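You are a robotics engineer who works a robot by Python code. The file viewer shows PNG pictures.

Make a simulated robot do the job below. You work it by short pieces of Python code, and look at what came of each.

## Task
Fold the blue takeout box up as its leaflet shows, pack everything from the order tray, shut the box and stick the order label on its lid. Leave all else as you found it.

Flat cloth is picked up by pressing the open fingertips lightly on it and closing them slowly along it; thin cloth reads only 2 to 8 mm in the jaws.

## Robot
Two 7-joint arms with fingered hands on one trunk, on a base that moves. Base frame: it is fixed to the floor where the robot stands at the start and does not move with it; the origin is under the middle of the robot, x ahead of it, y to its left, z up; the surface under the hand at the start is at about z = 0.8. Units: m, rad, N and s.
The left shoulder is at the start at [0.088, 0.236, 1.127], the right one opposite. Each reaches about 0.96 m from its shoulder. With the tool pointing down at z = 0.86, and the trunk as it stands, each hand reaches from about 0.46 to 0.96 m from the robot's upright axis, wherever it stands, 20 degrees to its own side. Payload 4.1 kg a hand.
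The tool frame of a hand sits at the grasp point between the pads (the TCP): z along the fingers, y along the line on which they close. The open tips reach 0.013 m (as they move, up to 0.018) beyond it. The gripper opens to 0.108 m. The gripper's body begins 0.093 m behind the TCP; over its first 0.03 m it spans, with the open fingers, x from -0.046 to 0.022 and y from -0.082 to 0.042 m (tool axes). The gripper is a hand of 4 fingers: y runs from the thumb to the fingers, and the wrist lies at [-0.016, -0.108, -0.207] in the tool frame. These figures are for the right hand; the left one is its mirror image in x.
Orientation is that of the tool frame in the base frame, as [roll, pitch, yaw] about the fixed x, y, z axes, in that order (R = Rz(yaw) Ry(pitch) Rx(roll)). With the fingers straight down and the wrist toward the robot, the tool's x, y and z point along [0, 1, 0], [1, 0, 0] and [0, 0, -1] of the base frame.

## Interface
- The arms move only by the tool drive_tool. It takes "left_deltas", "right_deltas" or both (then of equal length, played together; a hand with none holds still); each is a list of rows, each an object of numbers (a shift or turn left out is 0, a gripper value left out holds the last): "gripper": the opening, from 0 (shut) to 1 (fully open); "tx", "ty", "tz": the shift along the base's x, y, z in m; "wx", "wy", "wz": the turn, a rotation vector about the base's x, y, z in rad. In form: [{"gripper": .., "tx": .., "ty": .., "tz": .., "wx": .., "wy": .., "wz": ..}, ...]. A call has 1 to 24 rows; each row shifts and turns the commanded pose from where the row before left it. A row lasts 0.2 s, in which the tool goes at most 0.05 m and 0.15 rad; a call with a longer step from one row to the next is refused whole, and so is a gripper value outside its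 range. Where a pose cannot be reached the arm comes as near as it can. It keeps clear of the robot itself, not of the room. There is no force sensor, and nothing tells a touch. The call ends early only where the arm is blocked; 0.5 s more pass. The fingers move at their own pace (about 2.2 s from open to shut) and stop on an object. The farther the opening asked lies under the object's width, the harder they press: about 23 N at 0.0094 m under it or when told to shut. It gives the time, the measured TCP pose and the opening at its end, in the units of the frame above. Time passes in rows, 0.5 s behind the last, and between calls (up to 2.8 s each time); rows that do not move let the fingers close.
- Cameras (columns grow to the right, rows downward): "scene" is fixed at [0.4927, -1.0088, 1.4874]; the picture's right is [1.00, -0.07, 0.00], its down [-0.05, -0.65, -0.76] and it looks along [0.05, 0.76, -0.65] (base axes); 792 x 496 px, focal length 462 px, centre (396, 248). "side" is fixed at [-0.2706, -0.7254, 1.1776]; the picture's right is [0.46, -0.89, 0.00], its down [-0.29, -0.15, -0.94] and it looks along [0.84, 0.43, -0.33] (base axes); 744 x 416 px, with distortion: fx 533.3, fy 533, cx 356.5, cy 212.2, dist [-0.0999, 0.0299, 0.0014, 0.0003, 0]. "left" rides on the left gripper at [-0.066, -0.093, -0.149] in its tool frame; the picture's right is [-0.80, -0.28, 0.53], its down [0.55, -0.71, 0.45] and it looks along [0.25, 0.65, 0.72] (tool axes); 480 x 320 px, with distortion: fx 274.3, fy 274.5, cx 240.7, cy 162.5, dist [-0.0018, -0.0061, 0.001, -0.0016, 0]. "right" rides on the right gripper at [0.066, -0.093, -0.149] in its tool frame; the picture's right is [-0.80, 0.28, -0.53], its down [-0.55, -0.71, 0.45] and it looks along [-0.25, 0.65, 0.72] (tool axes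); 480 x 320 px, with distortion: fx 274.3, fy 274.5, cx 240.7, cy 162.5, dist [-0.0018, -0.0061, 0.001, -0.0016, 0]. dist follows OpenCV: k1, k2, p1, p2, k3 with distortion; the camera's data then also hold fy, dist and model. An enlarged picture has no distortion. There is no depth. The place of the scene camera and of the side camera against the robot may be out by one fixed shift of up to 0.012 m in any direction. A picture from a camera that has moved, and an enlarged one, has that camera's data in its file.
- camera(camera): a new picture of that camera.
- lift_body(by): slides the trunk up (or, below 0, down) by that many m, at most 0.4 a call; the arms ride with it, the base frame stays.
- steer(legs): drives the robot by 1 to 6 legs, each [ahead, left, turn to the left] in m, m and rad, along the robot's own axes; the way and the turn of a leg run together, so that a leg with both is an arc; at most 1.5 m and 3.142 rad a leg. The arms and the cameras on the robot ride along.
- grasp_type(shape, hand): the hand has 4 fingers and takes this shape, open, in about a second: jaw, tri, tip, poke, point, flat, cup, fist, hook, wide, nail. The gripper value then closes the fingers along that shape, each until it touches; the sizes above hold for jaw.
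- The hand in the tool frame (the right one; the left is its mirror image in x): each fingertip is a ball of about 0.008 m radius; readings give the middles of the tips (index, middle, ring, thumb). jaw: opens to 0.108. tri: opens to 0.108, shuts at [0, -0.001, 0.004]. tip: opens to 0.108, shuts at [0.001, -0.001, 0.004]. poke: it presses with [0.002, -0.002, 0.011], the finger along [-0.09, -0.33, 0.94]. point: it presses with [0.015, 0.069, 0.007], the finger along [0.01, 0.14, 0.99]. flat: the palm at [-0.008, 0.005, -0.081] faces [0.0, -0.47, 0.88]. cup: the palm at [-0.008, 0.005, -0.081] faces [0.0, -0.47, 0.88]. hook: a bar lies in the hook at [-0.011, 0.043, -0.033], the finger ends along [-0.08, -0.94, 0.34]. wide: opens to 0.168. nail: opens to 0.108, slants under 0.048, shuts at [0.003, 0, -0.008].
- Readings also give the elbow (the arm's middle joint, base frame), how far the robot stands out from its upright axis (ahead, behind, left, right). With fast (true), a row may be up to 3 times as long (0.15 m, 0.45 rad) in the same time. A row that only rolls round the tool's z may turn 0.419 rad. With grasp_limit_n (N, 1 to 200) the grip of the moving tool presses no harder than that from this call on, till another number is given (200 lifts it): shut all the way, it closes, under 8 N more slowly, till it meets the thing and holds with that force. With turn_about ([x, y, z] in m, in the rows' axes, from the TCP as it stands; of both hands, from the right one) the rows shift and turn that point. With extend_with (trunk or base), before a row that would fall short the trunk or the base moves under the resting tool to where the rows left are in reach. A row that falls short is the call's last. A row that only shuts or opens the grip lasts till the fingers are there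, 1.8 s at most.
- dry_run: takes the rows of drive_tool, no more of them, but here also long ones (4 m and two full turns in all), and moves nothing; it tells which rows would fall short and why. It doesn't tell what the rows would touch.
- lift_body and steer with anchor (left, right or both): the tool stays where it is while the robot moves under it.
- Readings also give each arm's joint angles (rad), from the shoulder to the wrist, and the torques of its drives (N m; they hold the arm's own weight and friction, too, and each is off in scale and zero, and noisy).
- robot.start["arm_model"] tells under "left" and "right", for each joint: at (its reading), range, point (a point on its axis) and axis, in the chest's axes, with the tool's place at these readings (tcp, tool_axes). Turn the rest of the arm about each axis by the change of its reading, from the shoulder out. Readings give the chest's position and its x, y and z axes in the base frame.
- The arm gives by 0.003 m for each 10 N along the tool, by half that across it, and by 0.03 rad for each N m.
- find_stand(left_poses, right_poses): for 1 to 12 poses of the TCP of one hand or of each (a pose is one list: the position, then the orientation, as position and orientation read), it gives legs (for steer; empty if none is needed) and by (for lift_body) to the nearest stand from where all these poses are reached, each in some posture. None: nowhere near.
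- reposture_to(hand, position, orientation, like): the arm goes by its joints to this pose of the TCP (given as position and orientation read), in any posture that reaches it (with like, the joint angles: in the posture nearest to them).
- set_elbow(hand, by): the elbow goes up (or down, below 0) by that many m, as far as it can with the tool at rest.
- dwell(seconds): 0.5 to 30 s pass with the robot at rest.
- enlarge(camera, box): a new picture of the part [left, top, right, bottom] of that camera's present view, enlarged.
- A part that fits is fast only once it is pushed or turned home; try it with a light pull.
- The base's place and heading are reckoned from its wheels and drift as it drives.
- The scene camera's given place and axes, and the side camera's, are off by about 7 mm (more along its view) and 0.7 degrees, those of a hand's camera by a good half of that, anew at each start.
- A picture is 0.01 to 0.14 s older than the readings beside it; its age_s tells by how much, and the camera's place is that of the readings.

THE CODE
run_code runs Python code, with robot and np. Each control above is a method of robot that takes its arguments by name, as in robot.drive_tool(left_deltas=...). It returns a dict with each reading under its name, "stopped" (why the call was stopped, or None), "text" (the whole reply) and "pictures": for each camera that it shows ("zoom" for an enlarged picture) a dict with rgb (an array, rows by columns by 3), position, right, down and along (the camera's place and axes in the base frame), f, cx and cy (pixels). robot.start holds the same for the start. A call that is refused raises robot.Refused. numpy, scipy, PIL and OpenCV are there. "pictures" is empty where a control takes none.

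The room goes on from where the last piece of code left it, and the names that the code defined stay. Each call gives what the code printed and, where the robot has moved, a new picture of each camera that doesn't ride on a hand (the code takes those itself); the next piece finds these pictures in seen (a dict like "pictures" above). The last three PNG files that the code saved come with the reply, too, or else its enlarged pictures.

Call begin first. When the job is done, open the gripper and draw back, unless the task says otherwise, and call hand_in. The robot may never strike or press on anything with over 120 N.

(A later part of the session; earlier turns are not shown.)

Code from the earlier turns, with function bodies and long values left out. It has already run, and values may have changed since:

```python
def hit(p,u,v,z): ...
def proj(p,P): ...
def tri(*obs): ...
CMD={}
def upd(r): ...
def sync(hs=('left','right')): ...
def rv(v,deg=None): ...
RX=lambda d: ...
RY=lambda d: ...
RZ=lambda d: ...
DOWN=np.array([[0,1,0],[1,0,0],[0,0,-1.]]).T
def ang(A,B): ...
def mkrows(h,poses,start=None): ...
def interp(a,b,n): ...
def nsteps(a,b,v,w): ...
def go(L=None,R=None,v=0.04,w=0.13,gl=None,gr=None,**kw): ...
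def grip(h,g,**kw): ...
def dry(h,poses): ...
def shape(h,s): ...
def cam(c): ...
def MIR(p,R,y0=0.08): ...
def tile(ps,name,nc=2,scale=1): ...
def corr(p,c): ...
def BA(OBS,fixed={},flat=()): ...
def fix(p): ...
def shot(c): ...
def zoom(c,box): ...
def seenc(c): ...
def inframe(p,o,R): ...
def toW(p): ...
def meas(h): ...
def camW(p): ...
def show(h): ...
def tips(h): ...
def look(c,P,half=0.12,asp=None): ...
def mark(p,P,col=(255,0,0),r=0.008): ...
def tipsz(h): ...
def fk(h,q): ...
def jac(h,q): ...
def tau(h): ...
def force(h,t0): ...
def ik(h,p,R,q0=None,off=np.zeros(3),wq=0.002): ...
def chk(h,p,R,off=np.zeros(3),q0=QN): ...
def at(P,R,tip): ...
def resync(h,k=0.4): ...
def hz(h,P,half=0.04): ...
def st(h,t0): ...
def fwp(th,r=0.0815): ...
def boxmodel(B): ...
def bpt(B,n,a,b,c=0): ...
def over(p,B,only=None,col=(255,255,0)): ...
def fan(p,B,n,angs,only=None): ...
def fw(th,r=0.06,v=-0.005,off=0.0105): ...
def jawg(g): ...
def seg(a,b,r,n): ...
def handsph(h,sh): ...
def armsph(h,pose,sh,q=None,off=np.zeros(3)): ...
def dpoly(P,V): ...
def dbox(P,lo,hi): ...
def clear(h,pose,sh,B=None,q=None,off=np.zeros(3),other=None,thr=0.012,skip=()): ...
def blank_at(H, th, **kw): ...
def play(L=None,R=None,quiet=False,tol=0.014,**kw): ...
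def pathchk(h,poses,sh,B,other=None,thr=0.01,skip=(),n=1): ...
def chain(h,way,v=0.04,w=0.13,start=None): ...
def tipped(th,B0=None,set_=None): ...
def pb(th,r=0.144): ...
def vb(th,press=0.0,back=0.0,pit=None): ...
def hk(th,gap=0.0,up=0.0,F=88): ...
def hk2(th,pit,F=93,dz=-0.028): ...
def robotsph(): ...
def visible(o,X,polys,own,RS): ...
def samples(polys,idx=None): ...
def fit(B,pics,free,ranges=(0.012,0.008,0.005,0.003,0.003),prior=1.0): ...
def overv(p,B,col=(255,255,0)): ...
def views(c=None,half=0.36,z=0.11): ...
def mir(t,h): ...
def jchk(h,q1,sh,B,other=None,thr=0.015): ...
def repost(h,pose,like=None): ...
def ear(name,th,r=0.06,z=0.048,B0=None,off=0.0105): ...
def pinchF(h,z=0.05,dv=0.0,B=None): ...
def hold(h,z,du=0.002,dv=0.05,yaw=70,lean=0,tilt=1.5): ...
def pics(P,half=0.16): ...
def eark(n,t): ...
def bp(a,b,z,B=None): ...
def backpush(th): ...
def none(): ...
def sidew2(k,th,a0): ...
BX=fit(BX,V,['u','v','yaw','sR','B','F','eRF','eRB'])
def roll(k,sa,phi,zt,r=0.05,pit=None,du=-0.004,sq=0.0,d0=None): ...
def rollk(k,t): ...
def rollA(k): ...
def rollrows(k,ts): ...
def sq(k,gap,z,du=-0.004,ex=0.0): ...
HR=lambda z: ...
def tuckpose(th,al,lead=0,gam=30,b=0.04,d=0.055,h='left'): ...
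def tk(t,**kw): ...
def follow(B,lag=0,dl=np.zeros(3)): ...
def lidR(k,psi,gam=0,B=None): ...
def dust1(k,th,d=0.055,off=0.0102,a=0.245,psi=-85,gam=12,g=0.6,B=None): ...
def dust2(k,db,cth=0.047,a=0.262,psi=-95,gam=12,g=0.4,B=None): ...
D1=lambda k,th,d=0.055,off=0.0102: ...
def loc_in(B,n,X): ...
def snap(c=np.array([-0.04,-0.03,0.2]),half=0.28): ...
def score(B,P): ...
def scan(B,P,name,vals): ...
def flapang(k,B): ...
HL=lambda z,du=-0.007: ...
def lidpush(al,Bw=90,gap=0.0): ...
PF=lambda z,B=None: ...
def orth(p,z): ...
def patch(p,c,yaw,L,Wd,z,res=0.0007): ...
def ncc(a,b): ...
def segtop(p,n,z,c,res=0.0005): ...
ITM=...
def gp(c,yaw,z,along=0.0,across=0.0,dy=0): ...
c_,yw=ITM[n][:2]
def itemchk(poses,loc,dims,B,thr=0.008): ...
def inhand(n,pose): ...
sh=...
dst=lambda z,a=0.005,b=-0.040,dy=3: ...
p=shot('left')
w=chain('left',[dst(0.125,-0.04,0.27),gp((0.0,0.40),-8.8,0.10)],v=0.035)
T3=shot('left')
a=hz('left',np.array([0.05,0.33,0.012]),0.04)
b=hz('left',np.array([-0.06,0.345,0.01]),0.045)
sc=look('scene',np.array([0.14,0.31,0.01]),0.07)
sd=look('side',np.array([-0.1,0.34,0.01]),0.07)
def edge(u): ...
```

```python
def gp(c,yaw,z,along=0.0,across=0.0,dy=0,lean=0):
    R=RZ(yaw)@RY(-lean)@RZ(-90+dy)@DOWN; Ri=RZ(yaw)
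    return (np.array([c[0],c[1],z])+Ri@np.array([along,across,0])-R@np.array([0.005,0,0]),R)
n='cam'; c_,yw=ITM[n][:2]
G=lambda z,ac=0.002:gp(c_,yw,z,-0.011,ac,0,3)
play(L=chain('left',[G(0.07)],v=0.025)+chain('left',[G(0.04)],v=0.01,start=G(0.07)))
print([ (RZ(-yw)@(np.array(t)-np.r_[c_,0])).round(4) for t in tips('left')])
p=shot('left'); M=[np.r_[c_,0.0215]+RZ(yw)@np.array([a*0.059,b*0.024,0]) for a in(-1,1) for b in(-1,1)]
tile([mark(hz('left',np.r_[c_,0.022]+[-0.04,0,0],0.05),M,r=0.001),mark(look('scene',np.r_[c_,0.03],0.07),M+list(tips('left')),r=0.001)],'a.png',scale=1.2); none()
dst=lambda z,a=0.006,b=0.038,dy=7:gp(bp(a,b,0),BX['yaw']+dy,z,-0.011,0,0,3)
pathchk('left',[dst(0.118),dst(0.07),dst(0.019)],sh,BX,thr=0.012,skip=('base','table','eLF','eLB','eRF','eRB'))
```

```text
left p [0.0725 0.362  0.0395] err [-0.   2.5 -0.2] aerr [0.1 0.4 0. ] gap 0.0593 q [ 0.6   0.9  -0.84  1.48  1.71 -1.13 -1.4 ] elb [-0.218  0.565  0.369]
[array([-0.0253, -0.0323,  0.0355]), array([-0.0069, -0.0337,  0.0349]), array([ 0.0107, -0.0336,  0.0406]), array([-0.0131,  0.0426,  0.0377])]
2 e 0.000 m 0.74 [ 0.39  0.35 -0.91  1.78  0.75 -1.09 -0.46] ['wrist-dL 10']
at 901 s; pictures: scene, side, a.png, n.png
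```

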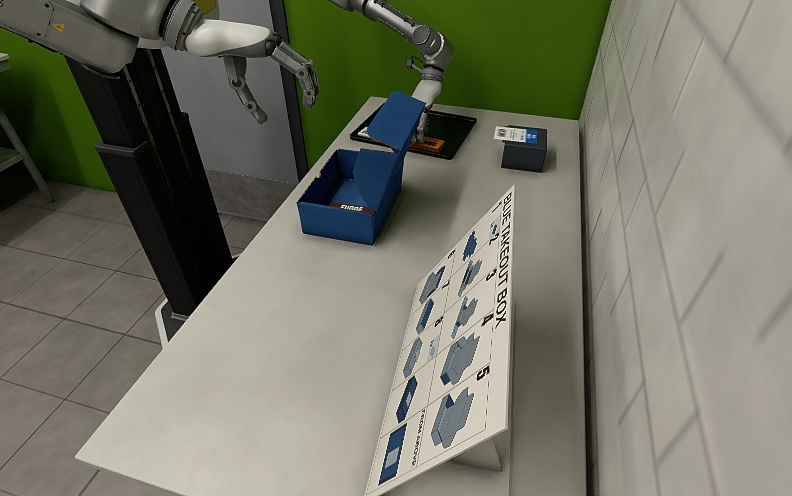

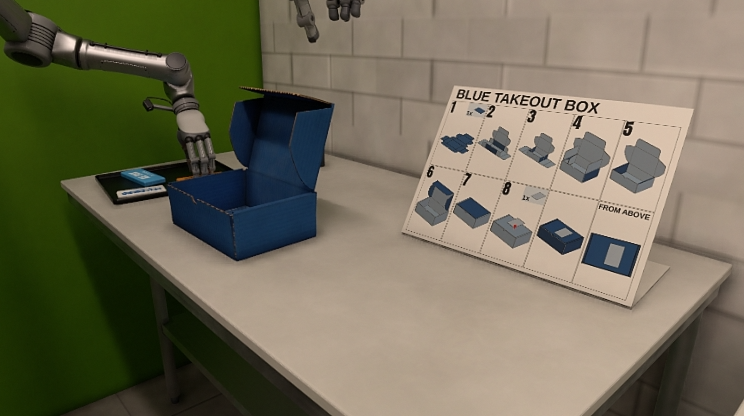

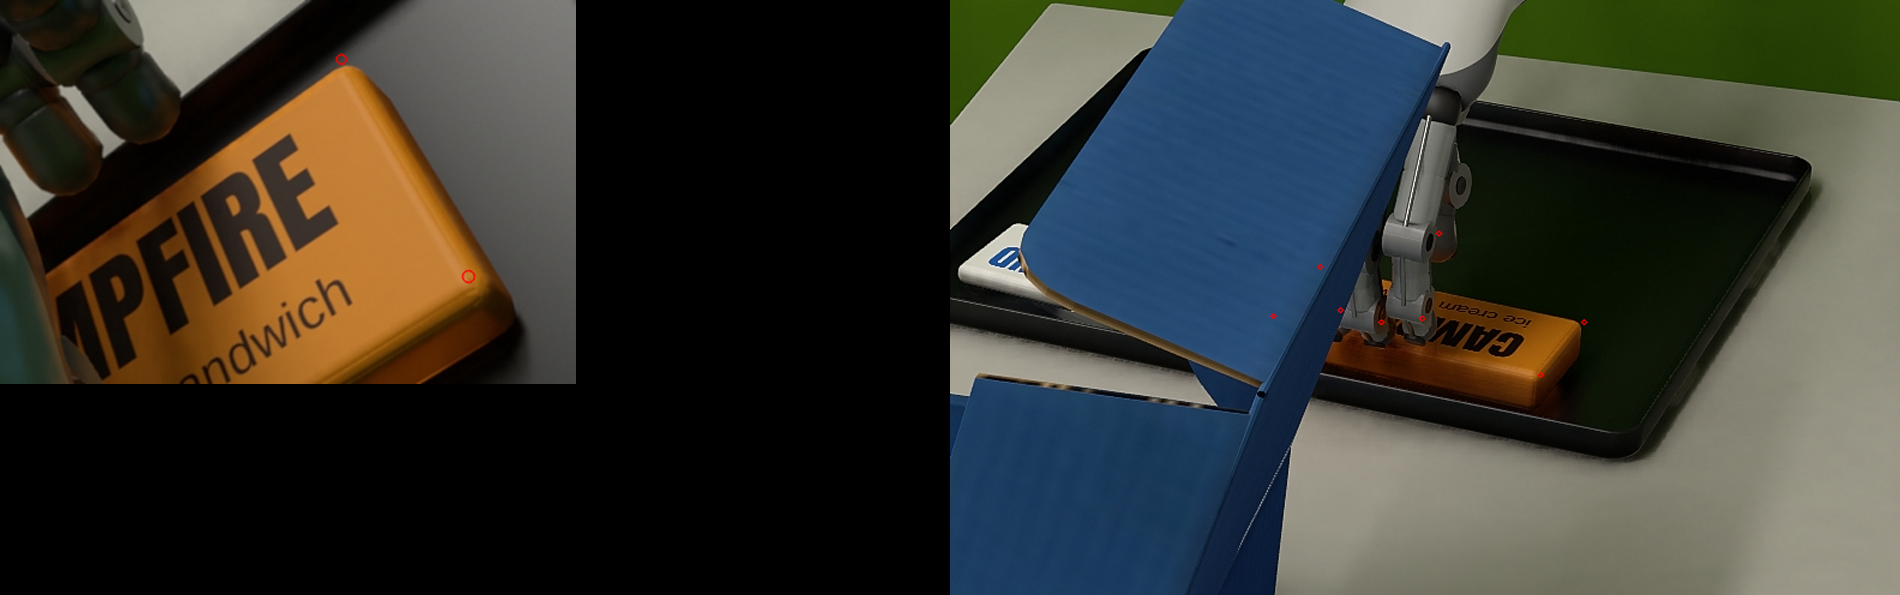

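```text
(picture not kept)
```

```python
t0L=tau('left')
play(L=chain('left',[G(0.0195,0.003)],v=0.004)); st('left',t0L)
play(L=[G(0.0195,0.004)+(0.0,),G(0.0195,0.006),G(0.0195,0.006),G(0.0195,0.006),G(0.0195,0.006)],grasp_limit_n=8); tipsz('left')
GP=CMD['left']
play(L=chain('left',[G(0.06,0.008)],v=0.008))
tile([shot('left'),look('side',np.r_[c_,0.07],0.14)],'a.png',scale=1.2); none()
```

```text
left p [0.0747 0.3623 0.0196] err [2.1 1.9 0.4] aerr [0.  0.3 0.1] gap 0.0592 q [ 0.6   0.86 -0.85  1.41  1.7  -1.13 -1.44] elb [-0.214  0.553  0.356]
err [2.1 1.9 0.4] idx [0.0603 0.3273 0.0156] th [0.0837 0.3995 0.0177] F [ 0.2 -1.7 -2.6]
left p [0.0751 0.3636 0.0186] err [ 2.   0.2 -0.6] aerr [0.1 0.3 0.1] gap 0.0481 q [ 0.6   0.86 -0.84  1.4   1.7  -1.13 -1.45] elb [-0.211  0.552  0.356]
jaw 0.0481 [[-0.0091, 0.0316, 0.0042], [0.01, 0.031, 0.0036], [0.0268, 0.031, 0.0001], [0.0027, -0.0329, 0.0032]]
left p [0.0744 0.3654 0.0603] err [1.  0.  0.6] aerr [0.2 0.5 0.2] gap 0.0467 q [ 0.61  0.92 -0.82  1.51  1.72 -1.16 -1.37] elb [-0.216  0.571  0.374]
at 906 s; pictures: scene, side, a.png, n.png
```

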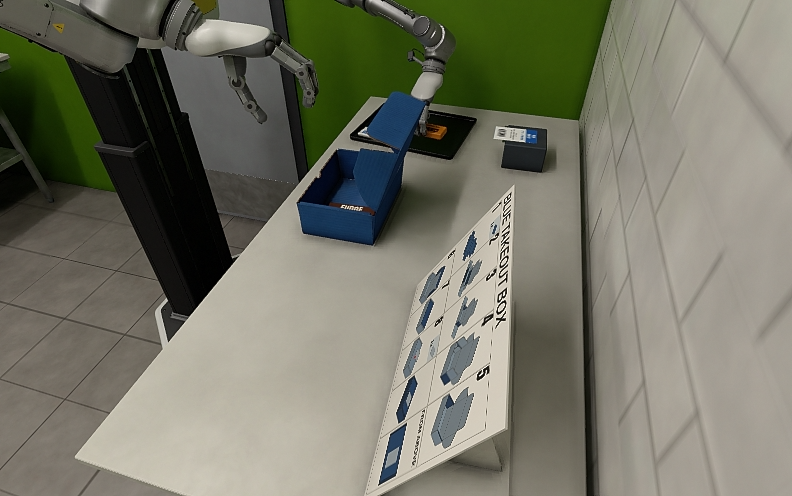

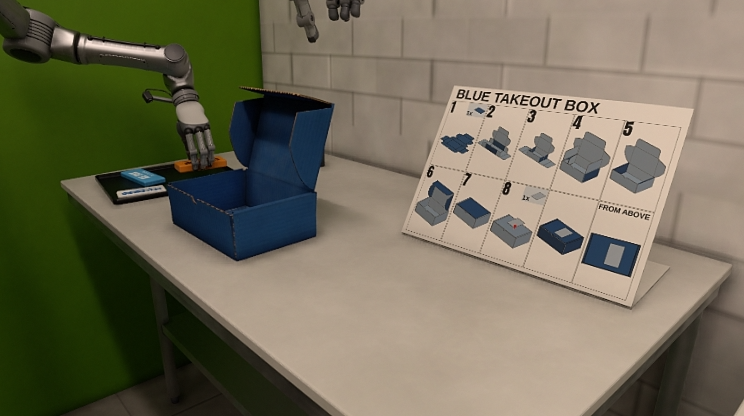

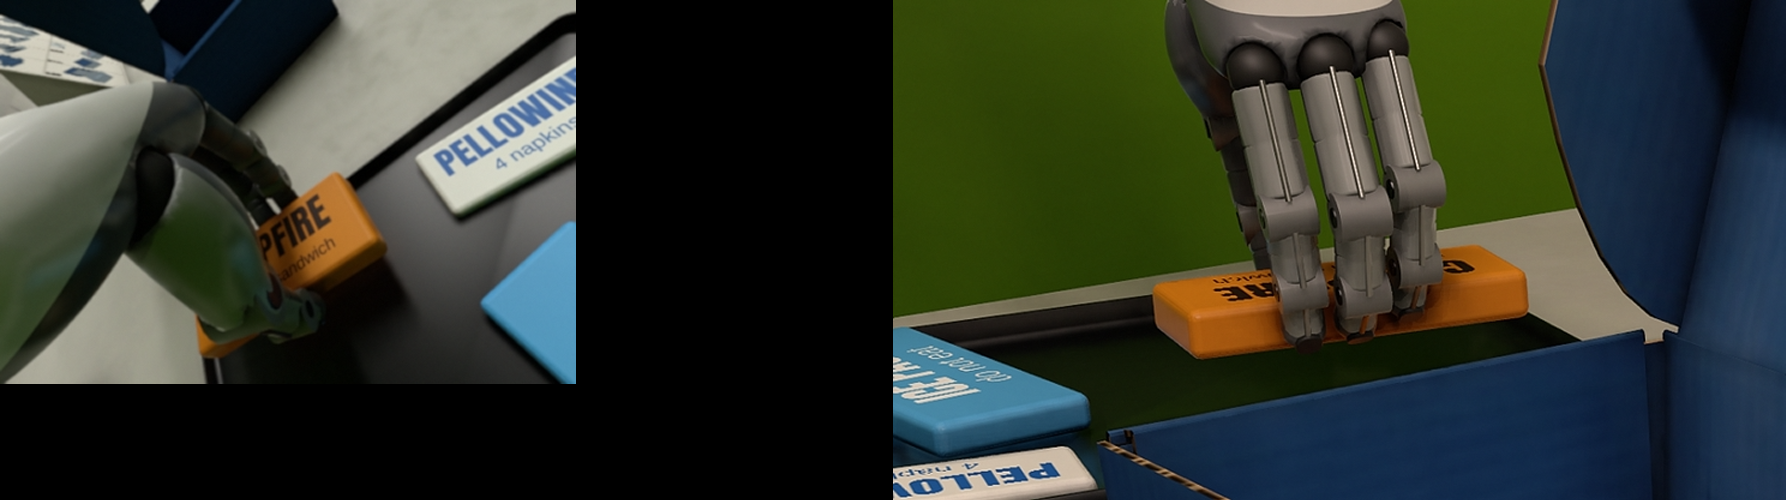

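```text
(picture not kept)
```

```python
loc,dims=inhand('cam',gp(c_,yw,0.0195,-0.011,0,0,3))
dst=lambda z,a=0.006,b=0.039,dy=6:gp(bp(a,b,0),BX['yaw']+dy,z,-0.011,0,0,3)
w=chain('left',[G(0.11,0.008),dst(0.125,-0.04,0.27),dst(0.125,-0.04,0.03),dst(0.116,b=0.035)],v=0.025)
w2=chain('left',[dst(0.05)],v=0.012,start=dst(0.116,b=0.035))
pathchk('left',w+w2,sh,BX,thr=0.008,skip=('base','table','eLF','eLB','eRF','eRB')); itemchk(w+w2,loc,dims,BX)
play(L=w); play(L=w2)
tile(pics(bp(0,0.03,0.12),0.2),'a.png'); none()
```

```text
26 e 0.000 m 0.65 [ 0.52  0.47 -1.04  1.87  0.81 -1.03 -0.29] []
left p [-0.009   0.0462  0.1155] err [-0.2  3.1 -0.2] aerr [-0.3  0.2 -0.1] gap 0.0469 q [ 0.6   0.54 -1.03  2.02  0.86 -1.11 -0.17] elb [-0.191  0.448  0.287]
left p [-0.0094  0.0498  0.0496] err [-0.4  2.6 -0.1] aerr [-0.3  0.2 -0.1] gap 0.047 q [ 0.54  0.51 -1.08  1.88  0.82 -0.99 -0.27] elb [-0.212  0.445  0.272]
at 913 s; pictures: scene, side, a.png, n.png
```

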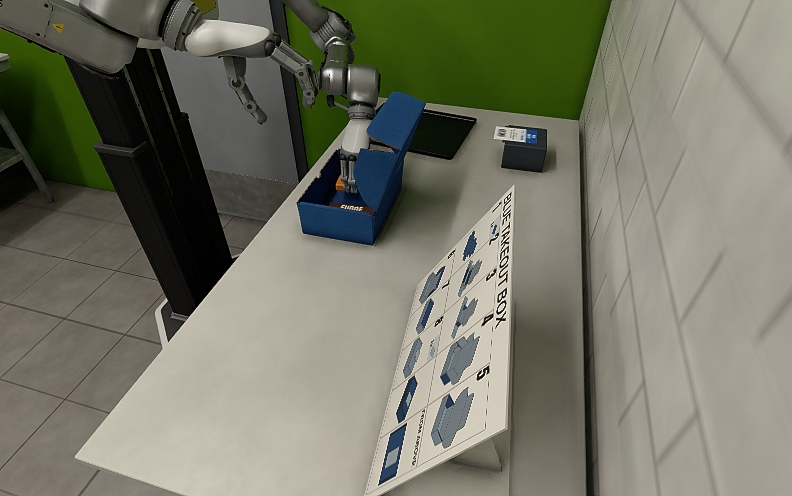

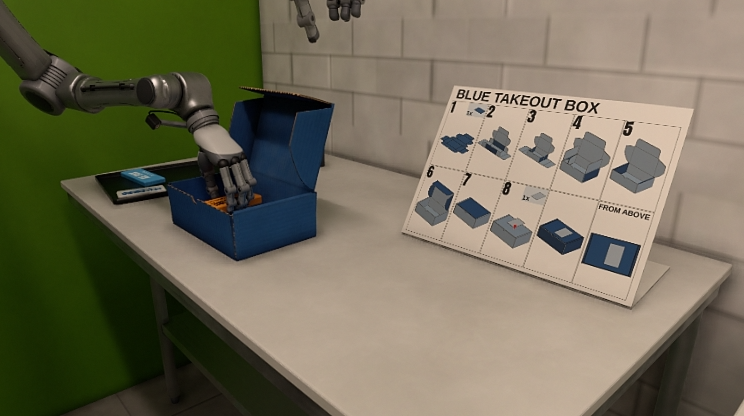

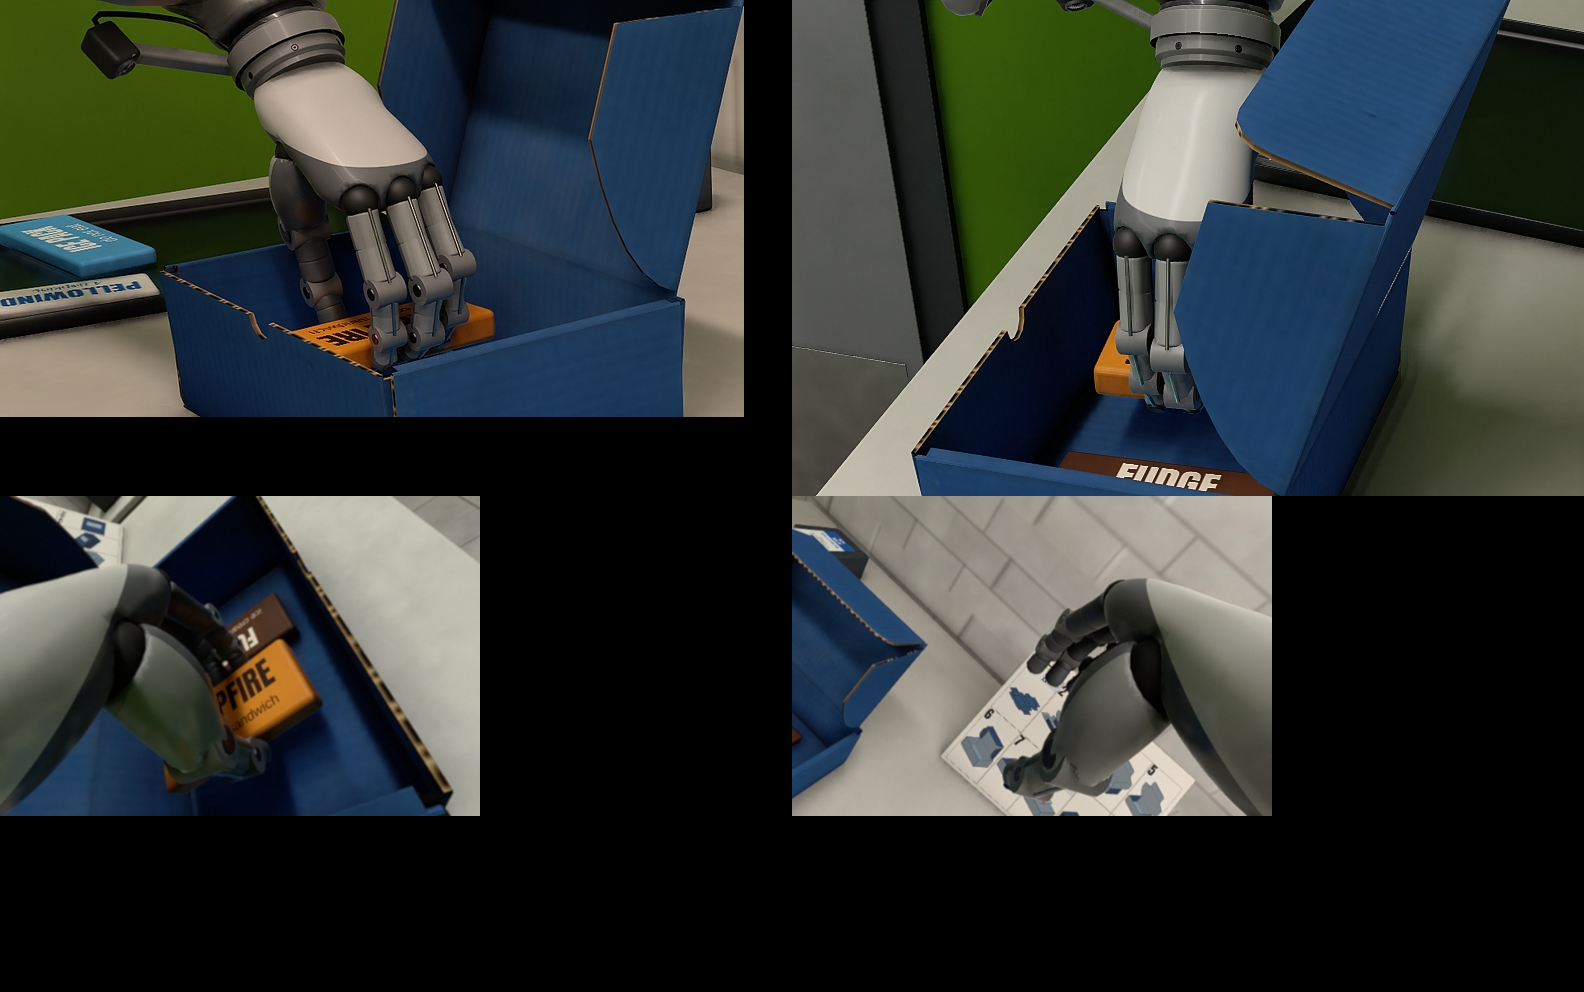

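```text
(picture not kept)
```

```python
play(L=chain('left',[dst(0.03)],v=0.01)+chain('left',[dst(0.019)],v=0.004,start=dst(0.03)))
grip('left',0.54)
play(L=chain('left',[dst(0.05)],v=0.01)+chain('left',[dst(0.115,b=0.035),dst(0.125,-0.04,0.04)],v=0.02,start=dst(0.05)))
pin=shot('left')
n='ice'; c_,yw=ITM[n][:2]
G=lambda z,ac=0.0:gp(c_,yw,z,0.0,ac)
w=chain('left',[dst(0.125,-0.04,0.27),(np.array([-0.02,0.42,0.11]),RZ(-50)@DOWN),G(0.09),G(0.05)],v=0.035); pathchk('left',w,'jaw',BX,thr=0.005); w[3]=w[3]+(0.72,); play(L=w)
M=[np.r_[c_,0.0165]+RZ(yw)@np.array([a*0.074,b*0.028,0]) for a in(-1,1) for b in(-1,1)]
tile([pin,mark(shot('left'),M,r=0.002),look('side',np.r_[c_,0.04],0.14)],'a.png',scale=1.2); none()
```

```text
left p [-0.009   0.0498  0.0179] err [-0.1  2.6 -0.8] aerr [-0.2  0.1 -0.1] gap 0.047 q [ 0.52  0.48 -1.1   1.8   0.81 -0.93 -0.31] elb [-0.219  0.438  0.261]
left p [-0.0092  0.0499  0.0177] err [-0.2  2.7 -1. ] aerr [-0.2  0.2 -0.1] gap 0.0587 q [ 0.52  0.48 -1.1   1.8   0.81 -0.93 -0.31] elb [-0.217  0.436  0.258]
left p [-0.0553  0.0487  0.1247] err [-0.3  1.4 -0. ] aerr [-0.2  0.1 -0.2] gap 0.0587 q [ 0.53  0.56 -1.05  2.16  0.76 -1.16 -0.09] elb [-0.216  0.462  0.276]
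21 e 0.000 m 0.57 [-0.14  0.82 -0.33  1.94  0.33 -0.93  0.66] ['f0-tray 2', 'f1-tray 2', 'th-tray 4']
left p [-0.0134  0.4977  0.0512] err [-0.8  1.7  1.2] aerr [-0.2 -0.1 -0.1] gap 0.0755 q [-0.14  0.86 -0.35  1.96  0.33 -0.91  0.7 ] elb [-0.453  0.581  0.295]
at 924 s; pictures: scene, side, a.png, n.png
```

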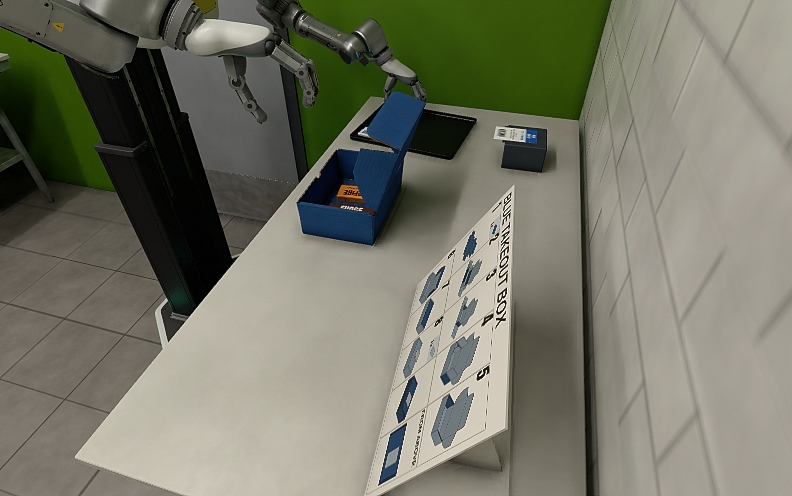

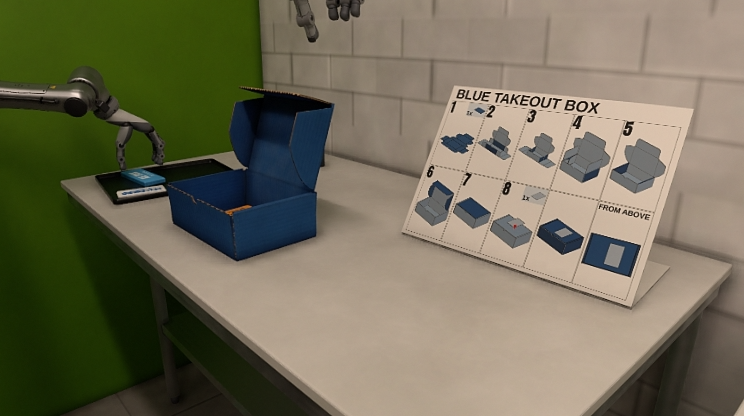

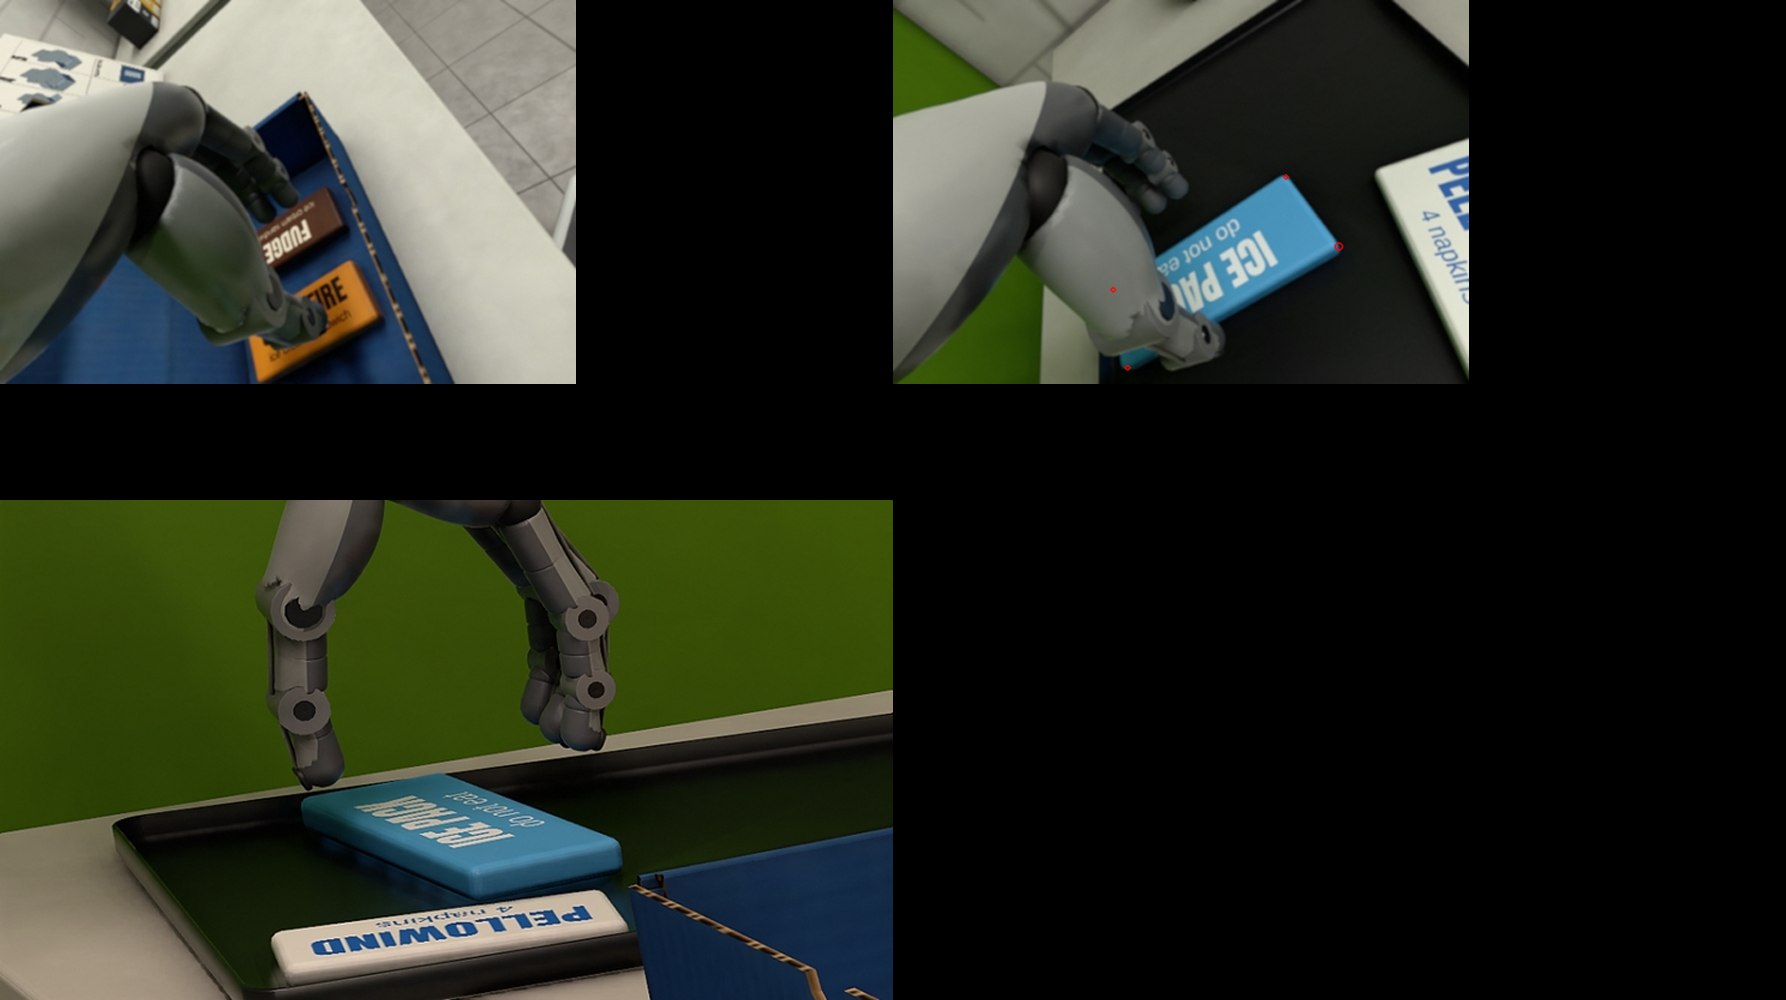

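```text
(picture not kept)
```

```python
t0L=tau('left')
play(L=chain('left',[G(0.024)],v=0.009)+chain('left',[G(0.0158)],v=0.003,start=G(0.024))); st('left',t0L)
grip('left',0.0,grasp_limit_n=12); play(L=[CMD['left']]*2); tipsz('left')
GP=CMD['left']
play(L=chain('left',[G(0.045)],v=0.006))
tile([shot('left'),look('side',np.r_[c_,0.04],0.14)],'a.png',scale=1.2); none()
```

```text
left p [-0.0125  0.4989  0.0187] err [0.1 2.9 2.9] aerr [-0.1 -0.2 -0.2] gap 0.0751 q [-0.14  0.81 -0.38  1.87  0.29 -0.84  0.68] elb [-0.452  0.567  0.282]
err [0.1 2.9 2.9] idx [0.0341 0.4946 0.0146] th [-0.0597  0.5003  0.0164] F [ 0.8 -1.5 -5.6]
left p [-0.0122  0.4987  0.0189] err [0.4 2.7 3.1] aerr [-0.2 -0.2 -0.3] gap 0.0636 q [-0.14  0.81 -0.38  1.87  0.29 -0.85  0.68] elb [-0.452  0.565  0.279]
left p [-0.0124  0.4987  0.0188] err [0.2 2.6 3. ] aerr [-0.3 -0.2 -0.2] gap 0.0529 q [-0.14  0.81 -0.38  1.87  0.29 -0.84  0.68] elb [-0.454  0.564  0.281]
jaw 0.0529 [[-0.0094, 0.032, 0.004], [0.0104, 0.0326, 0.0037], [0.0283, 0.0321, -0.0006], [0.0041, -0.0377, 0.003]]
left p [-0.0127  0.4981  0.0454] err [-0.1  2.1  0.4] aerr [-0.3 -0.1 -0.1] gap 0.0512 q [-0.14  0.85 -0.35  1.94  0.32 -0.9   0.69] elb [-0.454  0.58   0.296]
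at 929 s; pictures: scene, side, a.png, n.png
```

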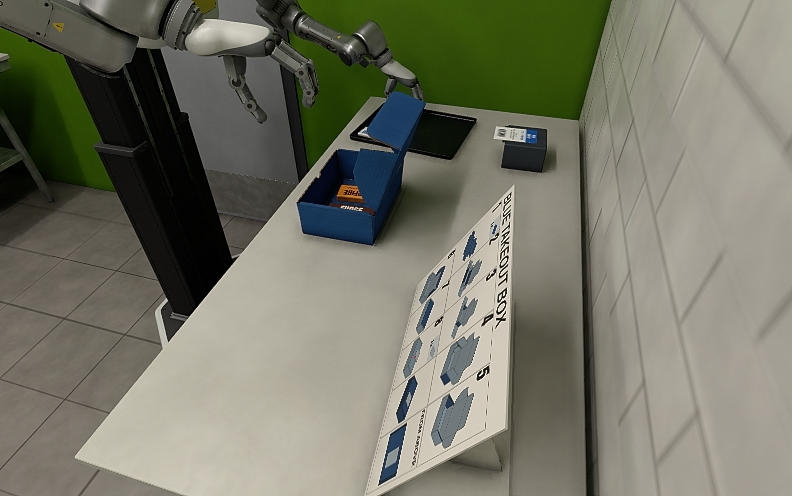

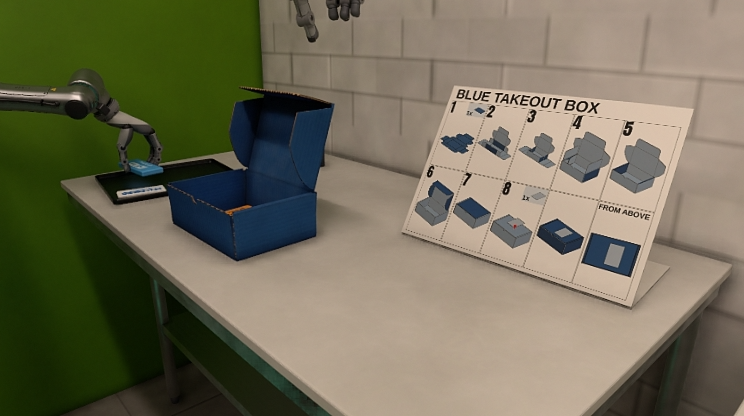

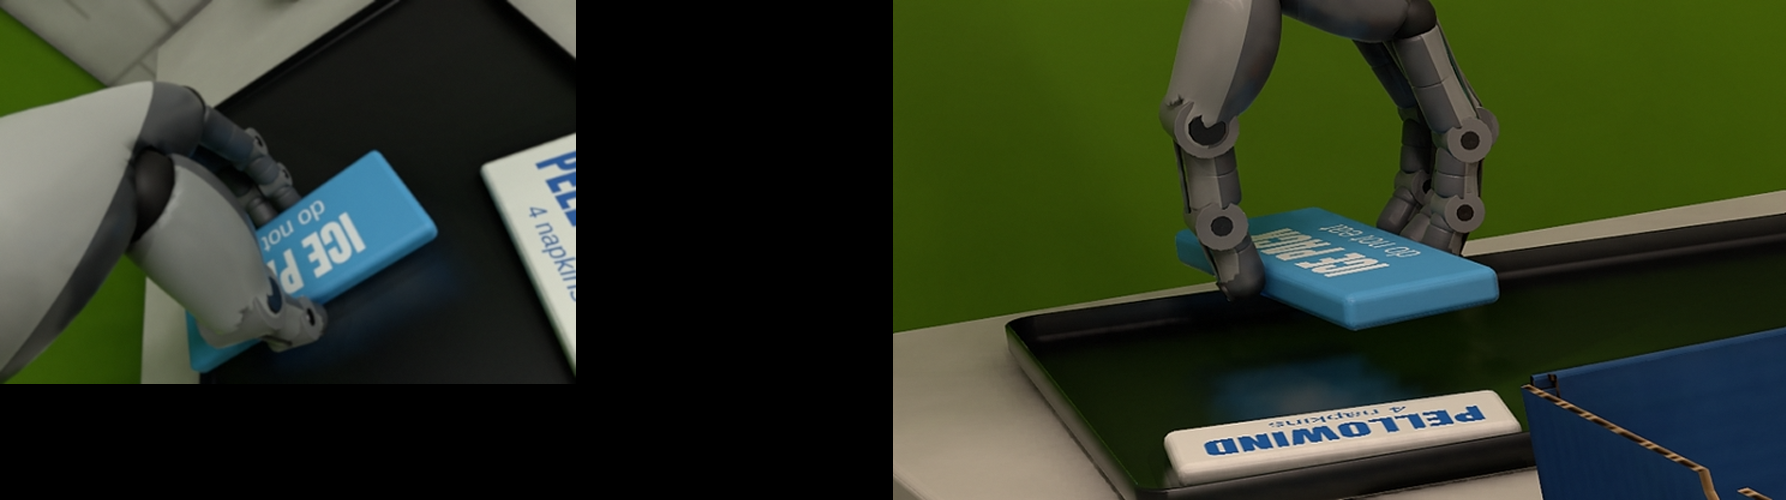

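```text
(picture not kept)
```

```python
loc,dims=inhand('ice',G(0.0188))
dst=lambda z,a=0.002,b=-0.003:gp(bp(a,b,0),BX['yaw']+90,z)
w=chain('left',[G(0.1),dst(0.12,-0.035,0.28),dst(0.12,-0.035),dst(0.112)],v=0.025)
w2=chain('left',[dst(0.05)],v=0.012,start=dst(0.112))
pathchk('left',w+w2,sh,BX,thr=0.008,skip=('base','table','eLF','eLB','eRF','eRB')); itemchk(w+w2,loc,dims,BX)
play(L=w); play(L=w2); t0L=tau('left')
tile(pics(bp(0,0.0,0.1),0.2),'a.png'); none()
```

```text
31 e 0.000 m 0.44 [ 0.3   0.04 -1.02  1.66 -0.31 -1.47  1.12] []
left p [0.0033 0.0011 0.1122] err [-0.5 -1.   0.2] aerr [ 0.1 -0.  -0.3] gap 0.0512 q [ 0.33  0.02 -0.99  1.81 -0.29 -1.64  1.04] elb [-0.288  0.27   0.196]
left p [0.0054 0.0037 0.0484] err [ 1.6  1.6 -1.6] aerr [ 0.1 -0.  -0.3] gap 0.0512 q [ 0.29  0.04 -1.02  1.66 -0.32 -1.46  1.11] elb [-0.304  0.281  0.19 ]
at 937 s; pictures: scene, side, a.png, n.png
```

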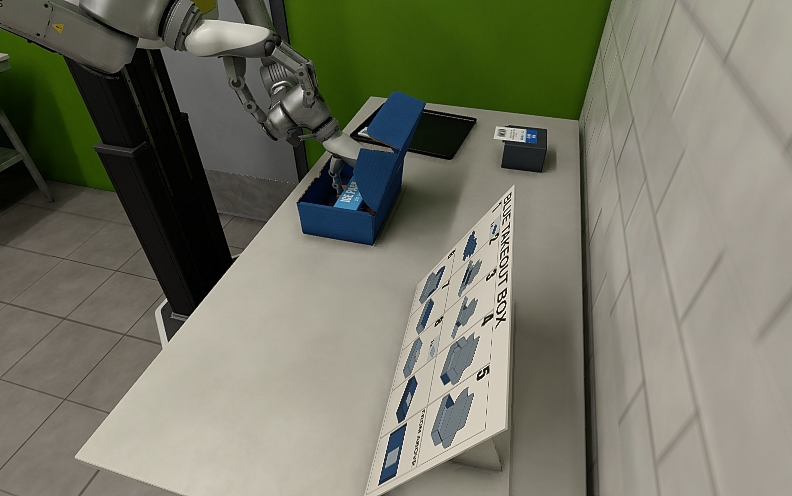

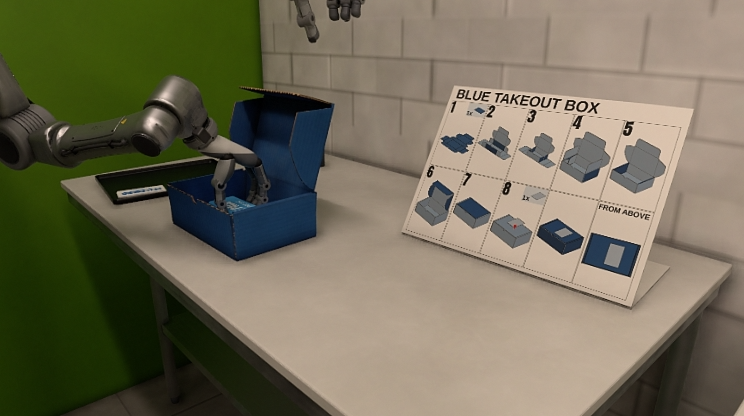

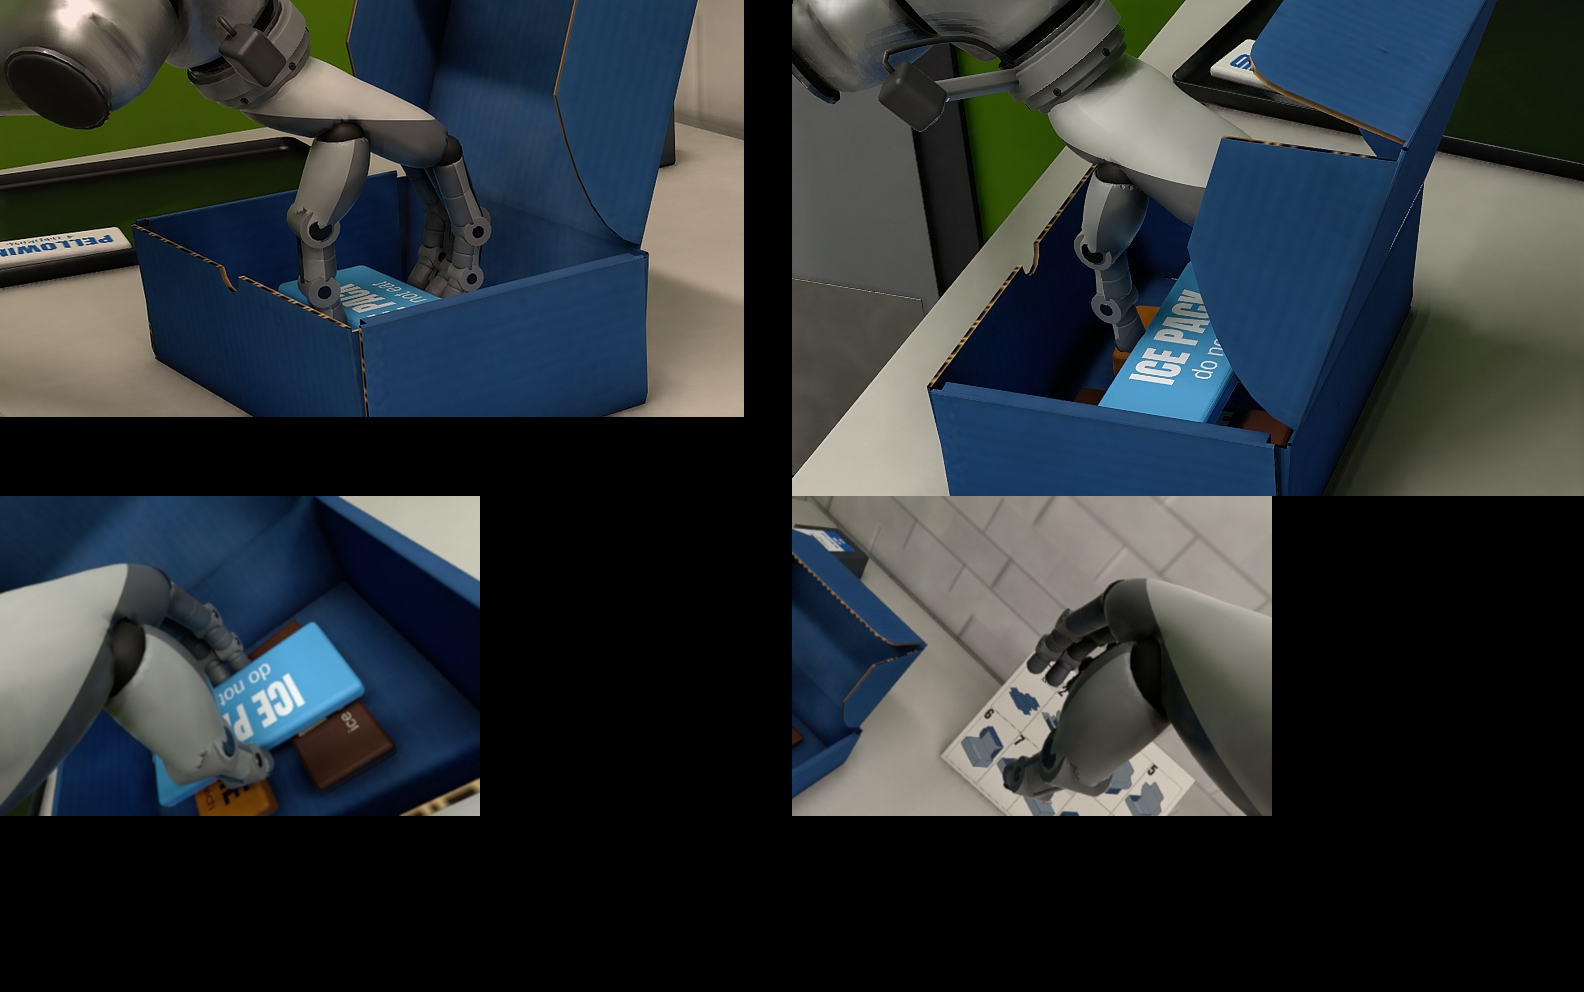

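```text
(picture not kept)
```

```python
play(L=chain('left',[dst(0.0355)],v=0.003)); st('left',t0L)
grip('left',0.66)
play(L=chain('left',[dst(0.06)],v=0.008)+chain('left',[dst(0.112,-0.005),dst(0.12,-0.04)],v=0.02,start=dst(0.06)))
pin=shot('left')
n='nap'; c_,yw=ITM[n][:2]
def gp(c,yaw,z,along=0.0,across=0.0,dy=0,lean=0,tilt=0):
    R=RZ(yaw)@RY(-lean)@RZ(-90+dy)@RY(-tilt)@DOWN; Ri=RZ(yaw)
    return (np.array([c[0],c[1],z])+Ri@np.array([along,across,0])-R@np.array([0.005,0,0]),R)
G=lambda z,ac=0.002:gp(c_,yw,z,0.0,ac,0,-1,1.2)
w=chain('left',[dst(0.12,-0.04,0.26),(np.array([-0.04,0.35,0.1]),RZ(-50)@DOWN),G(0.08),G(0.04)],v=0.035); pathchk('left',w,'jaw',BX,thr=0.005,skip=('tray',)); w[3]=w[3]+(0.55,); play(L=w)
print([ (RZ(-yw)@(np.array(t)-np.r_[c_,0])).round(4) for t in tips('left')])
M=[np.r_[c_,0.0115]+RZ(yw)@np.array([a*0.054,b*0.023,0]) for a in(-1,1) for b in(-1,1)]
tile([pin,mark(hz('left',np.r_[c_,0.012]+[-0.03,0,0],0.06),M,r=0.001),look('side',np.r_[c_,0.03],0.1)],'a.png',scale=1.2); none()
```

```text
left p [0.0055 0.002  0.0357] err [ 1.7 -0.1  0.2] aerr [-0.1 -0.1 -0.3] gap 0.0514 q [ 0.28  0.04 -1.02  1.63 -0.32 -1.43  1.13] elb [-0.304  0.284  0.191]
err [ 1.7 -0.1  0.2] idx [ 0.0369 -0.0055  0.0318] th [-0.0322  0.0056  0.0326] F [-1.5 -0.4 -1.8]
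left p [0.0054 0.0023 0.0352] err [ 1.6  0.2 -0.3] aerr [ 0.1 -0.1 -0.3] gap 0.0715 q [ 0.28  0.04 -1.02  1.63 -0.32 -1.43  1.13] elb [-0.306  0.283  0.189]
left p [-0.0384  0.0038  0.1184] err [-0.2  2.5 -1.6] aerr [-0.1 -0.1 -0.3] gap 0.0698 q [ 0.26  0.03 -1.05  1.91 -0.36 -1.7   1.04] elb [-0.317  0.279  0.189]
24 e 0.000 m 0.67 [ 0.39  1.11 -0.87  1.84  1.72 -1.05 -1.34] []
left p [-0.0639  0.3792  0.039 ] err [ 2.9  2.2 -1.1] aerr [-0.1  0.5 -0.1] gap 0.0598 q [ 0.44  1.14 -0.94  1.84  1.76 -1.   -1.35] elb [-0.289  0.626  0.406]
[array([-0.0114, -0.0328,  0.0366]), array([ 0.0065, -0.0324,  0.0363]), array([ 0.0245, -0.0336,  0.0397]), array([0.0011, 0.0412, 0.0344])]
at 949 s; pictures: scene, side, a.png, n.png
```

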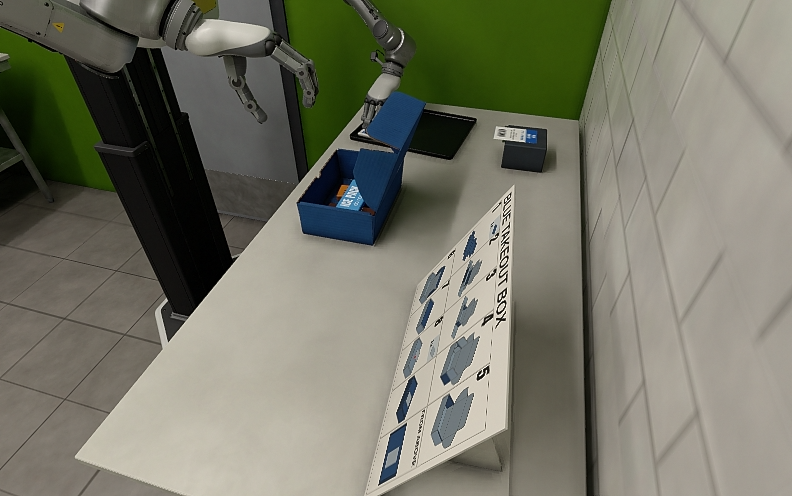

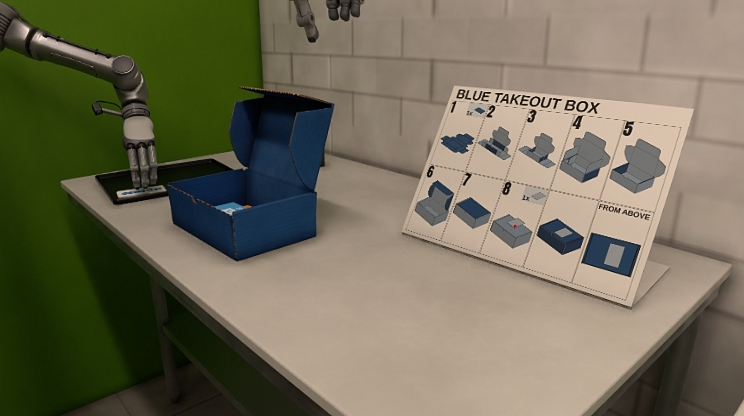

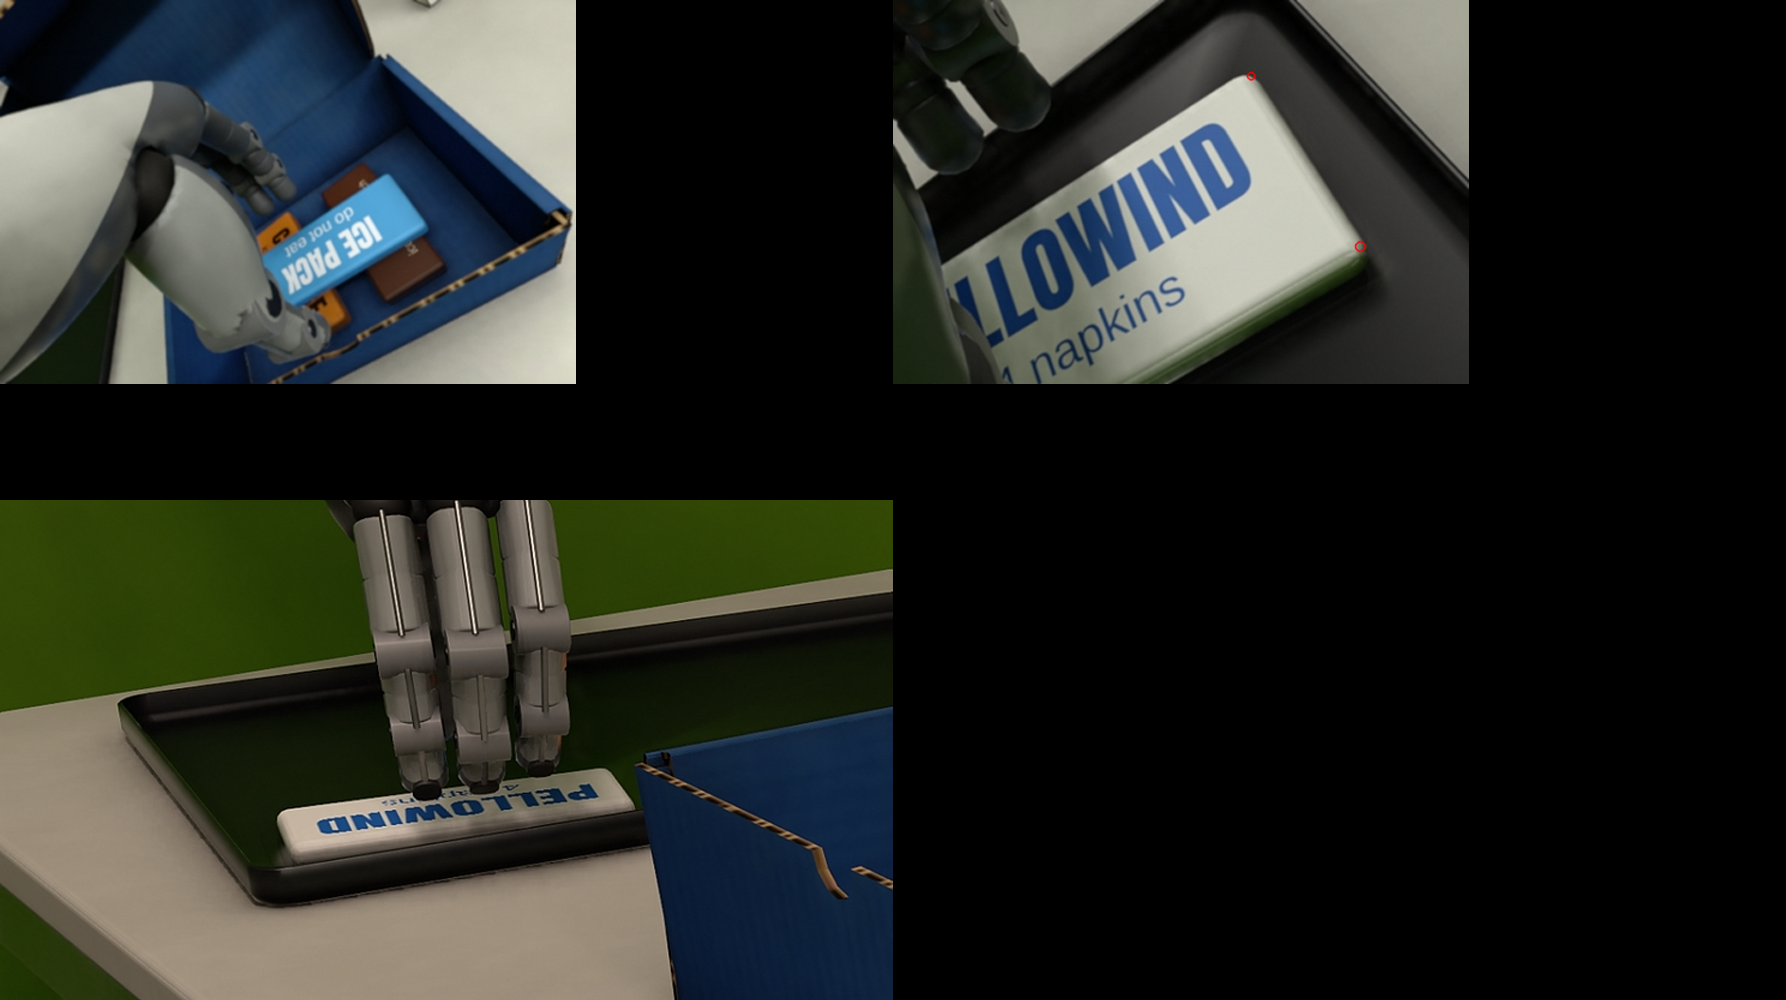

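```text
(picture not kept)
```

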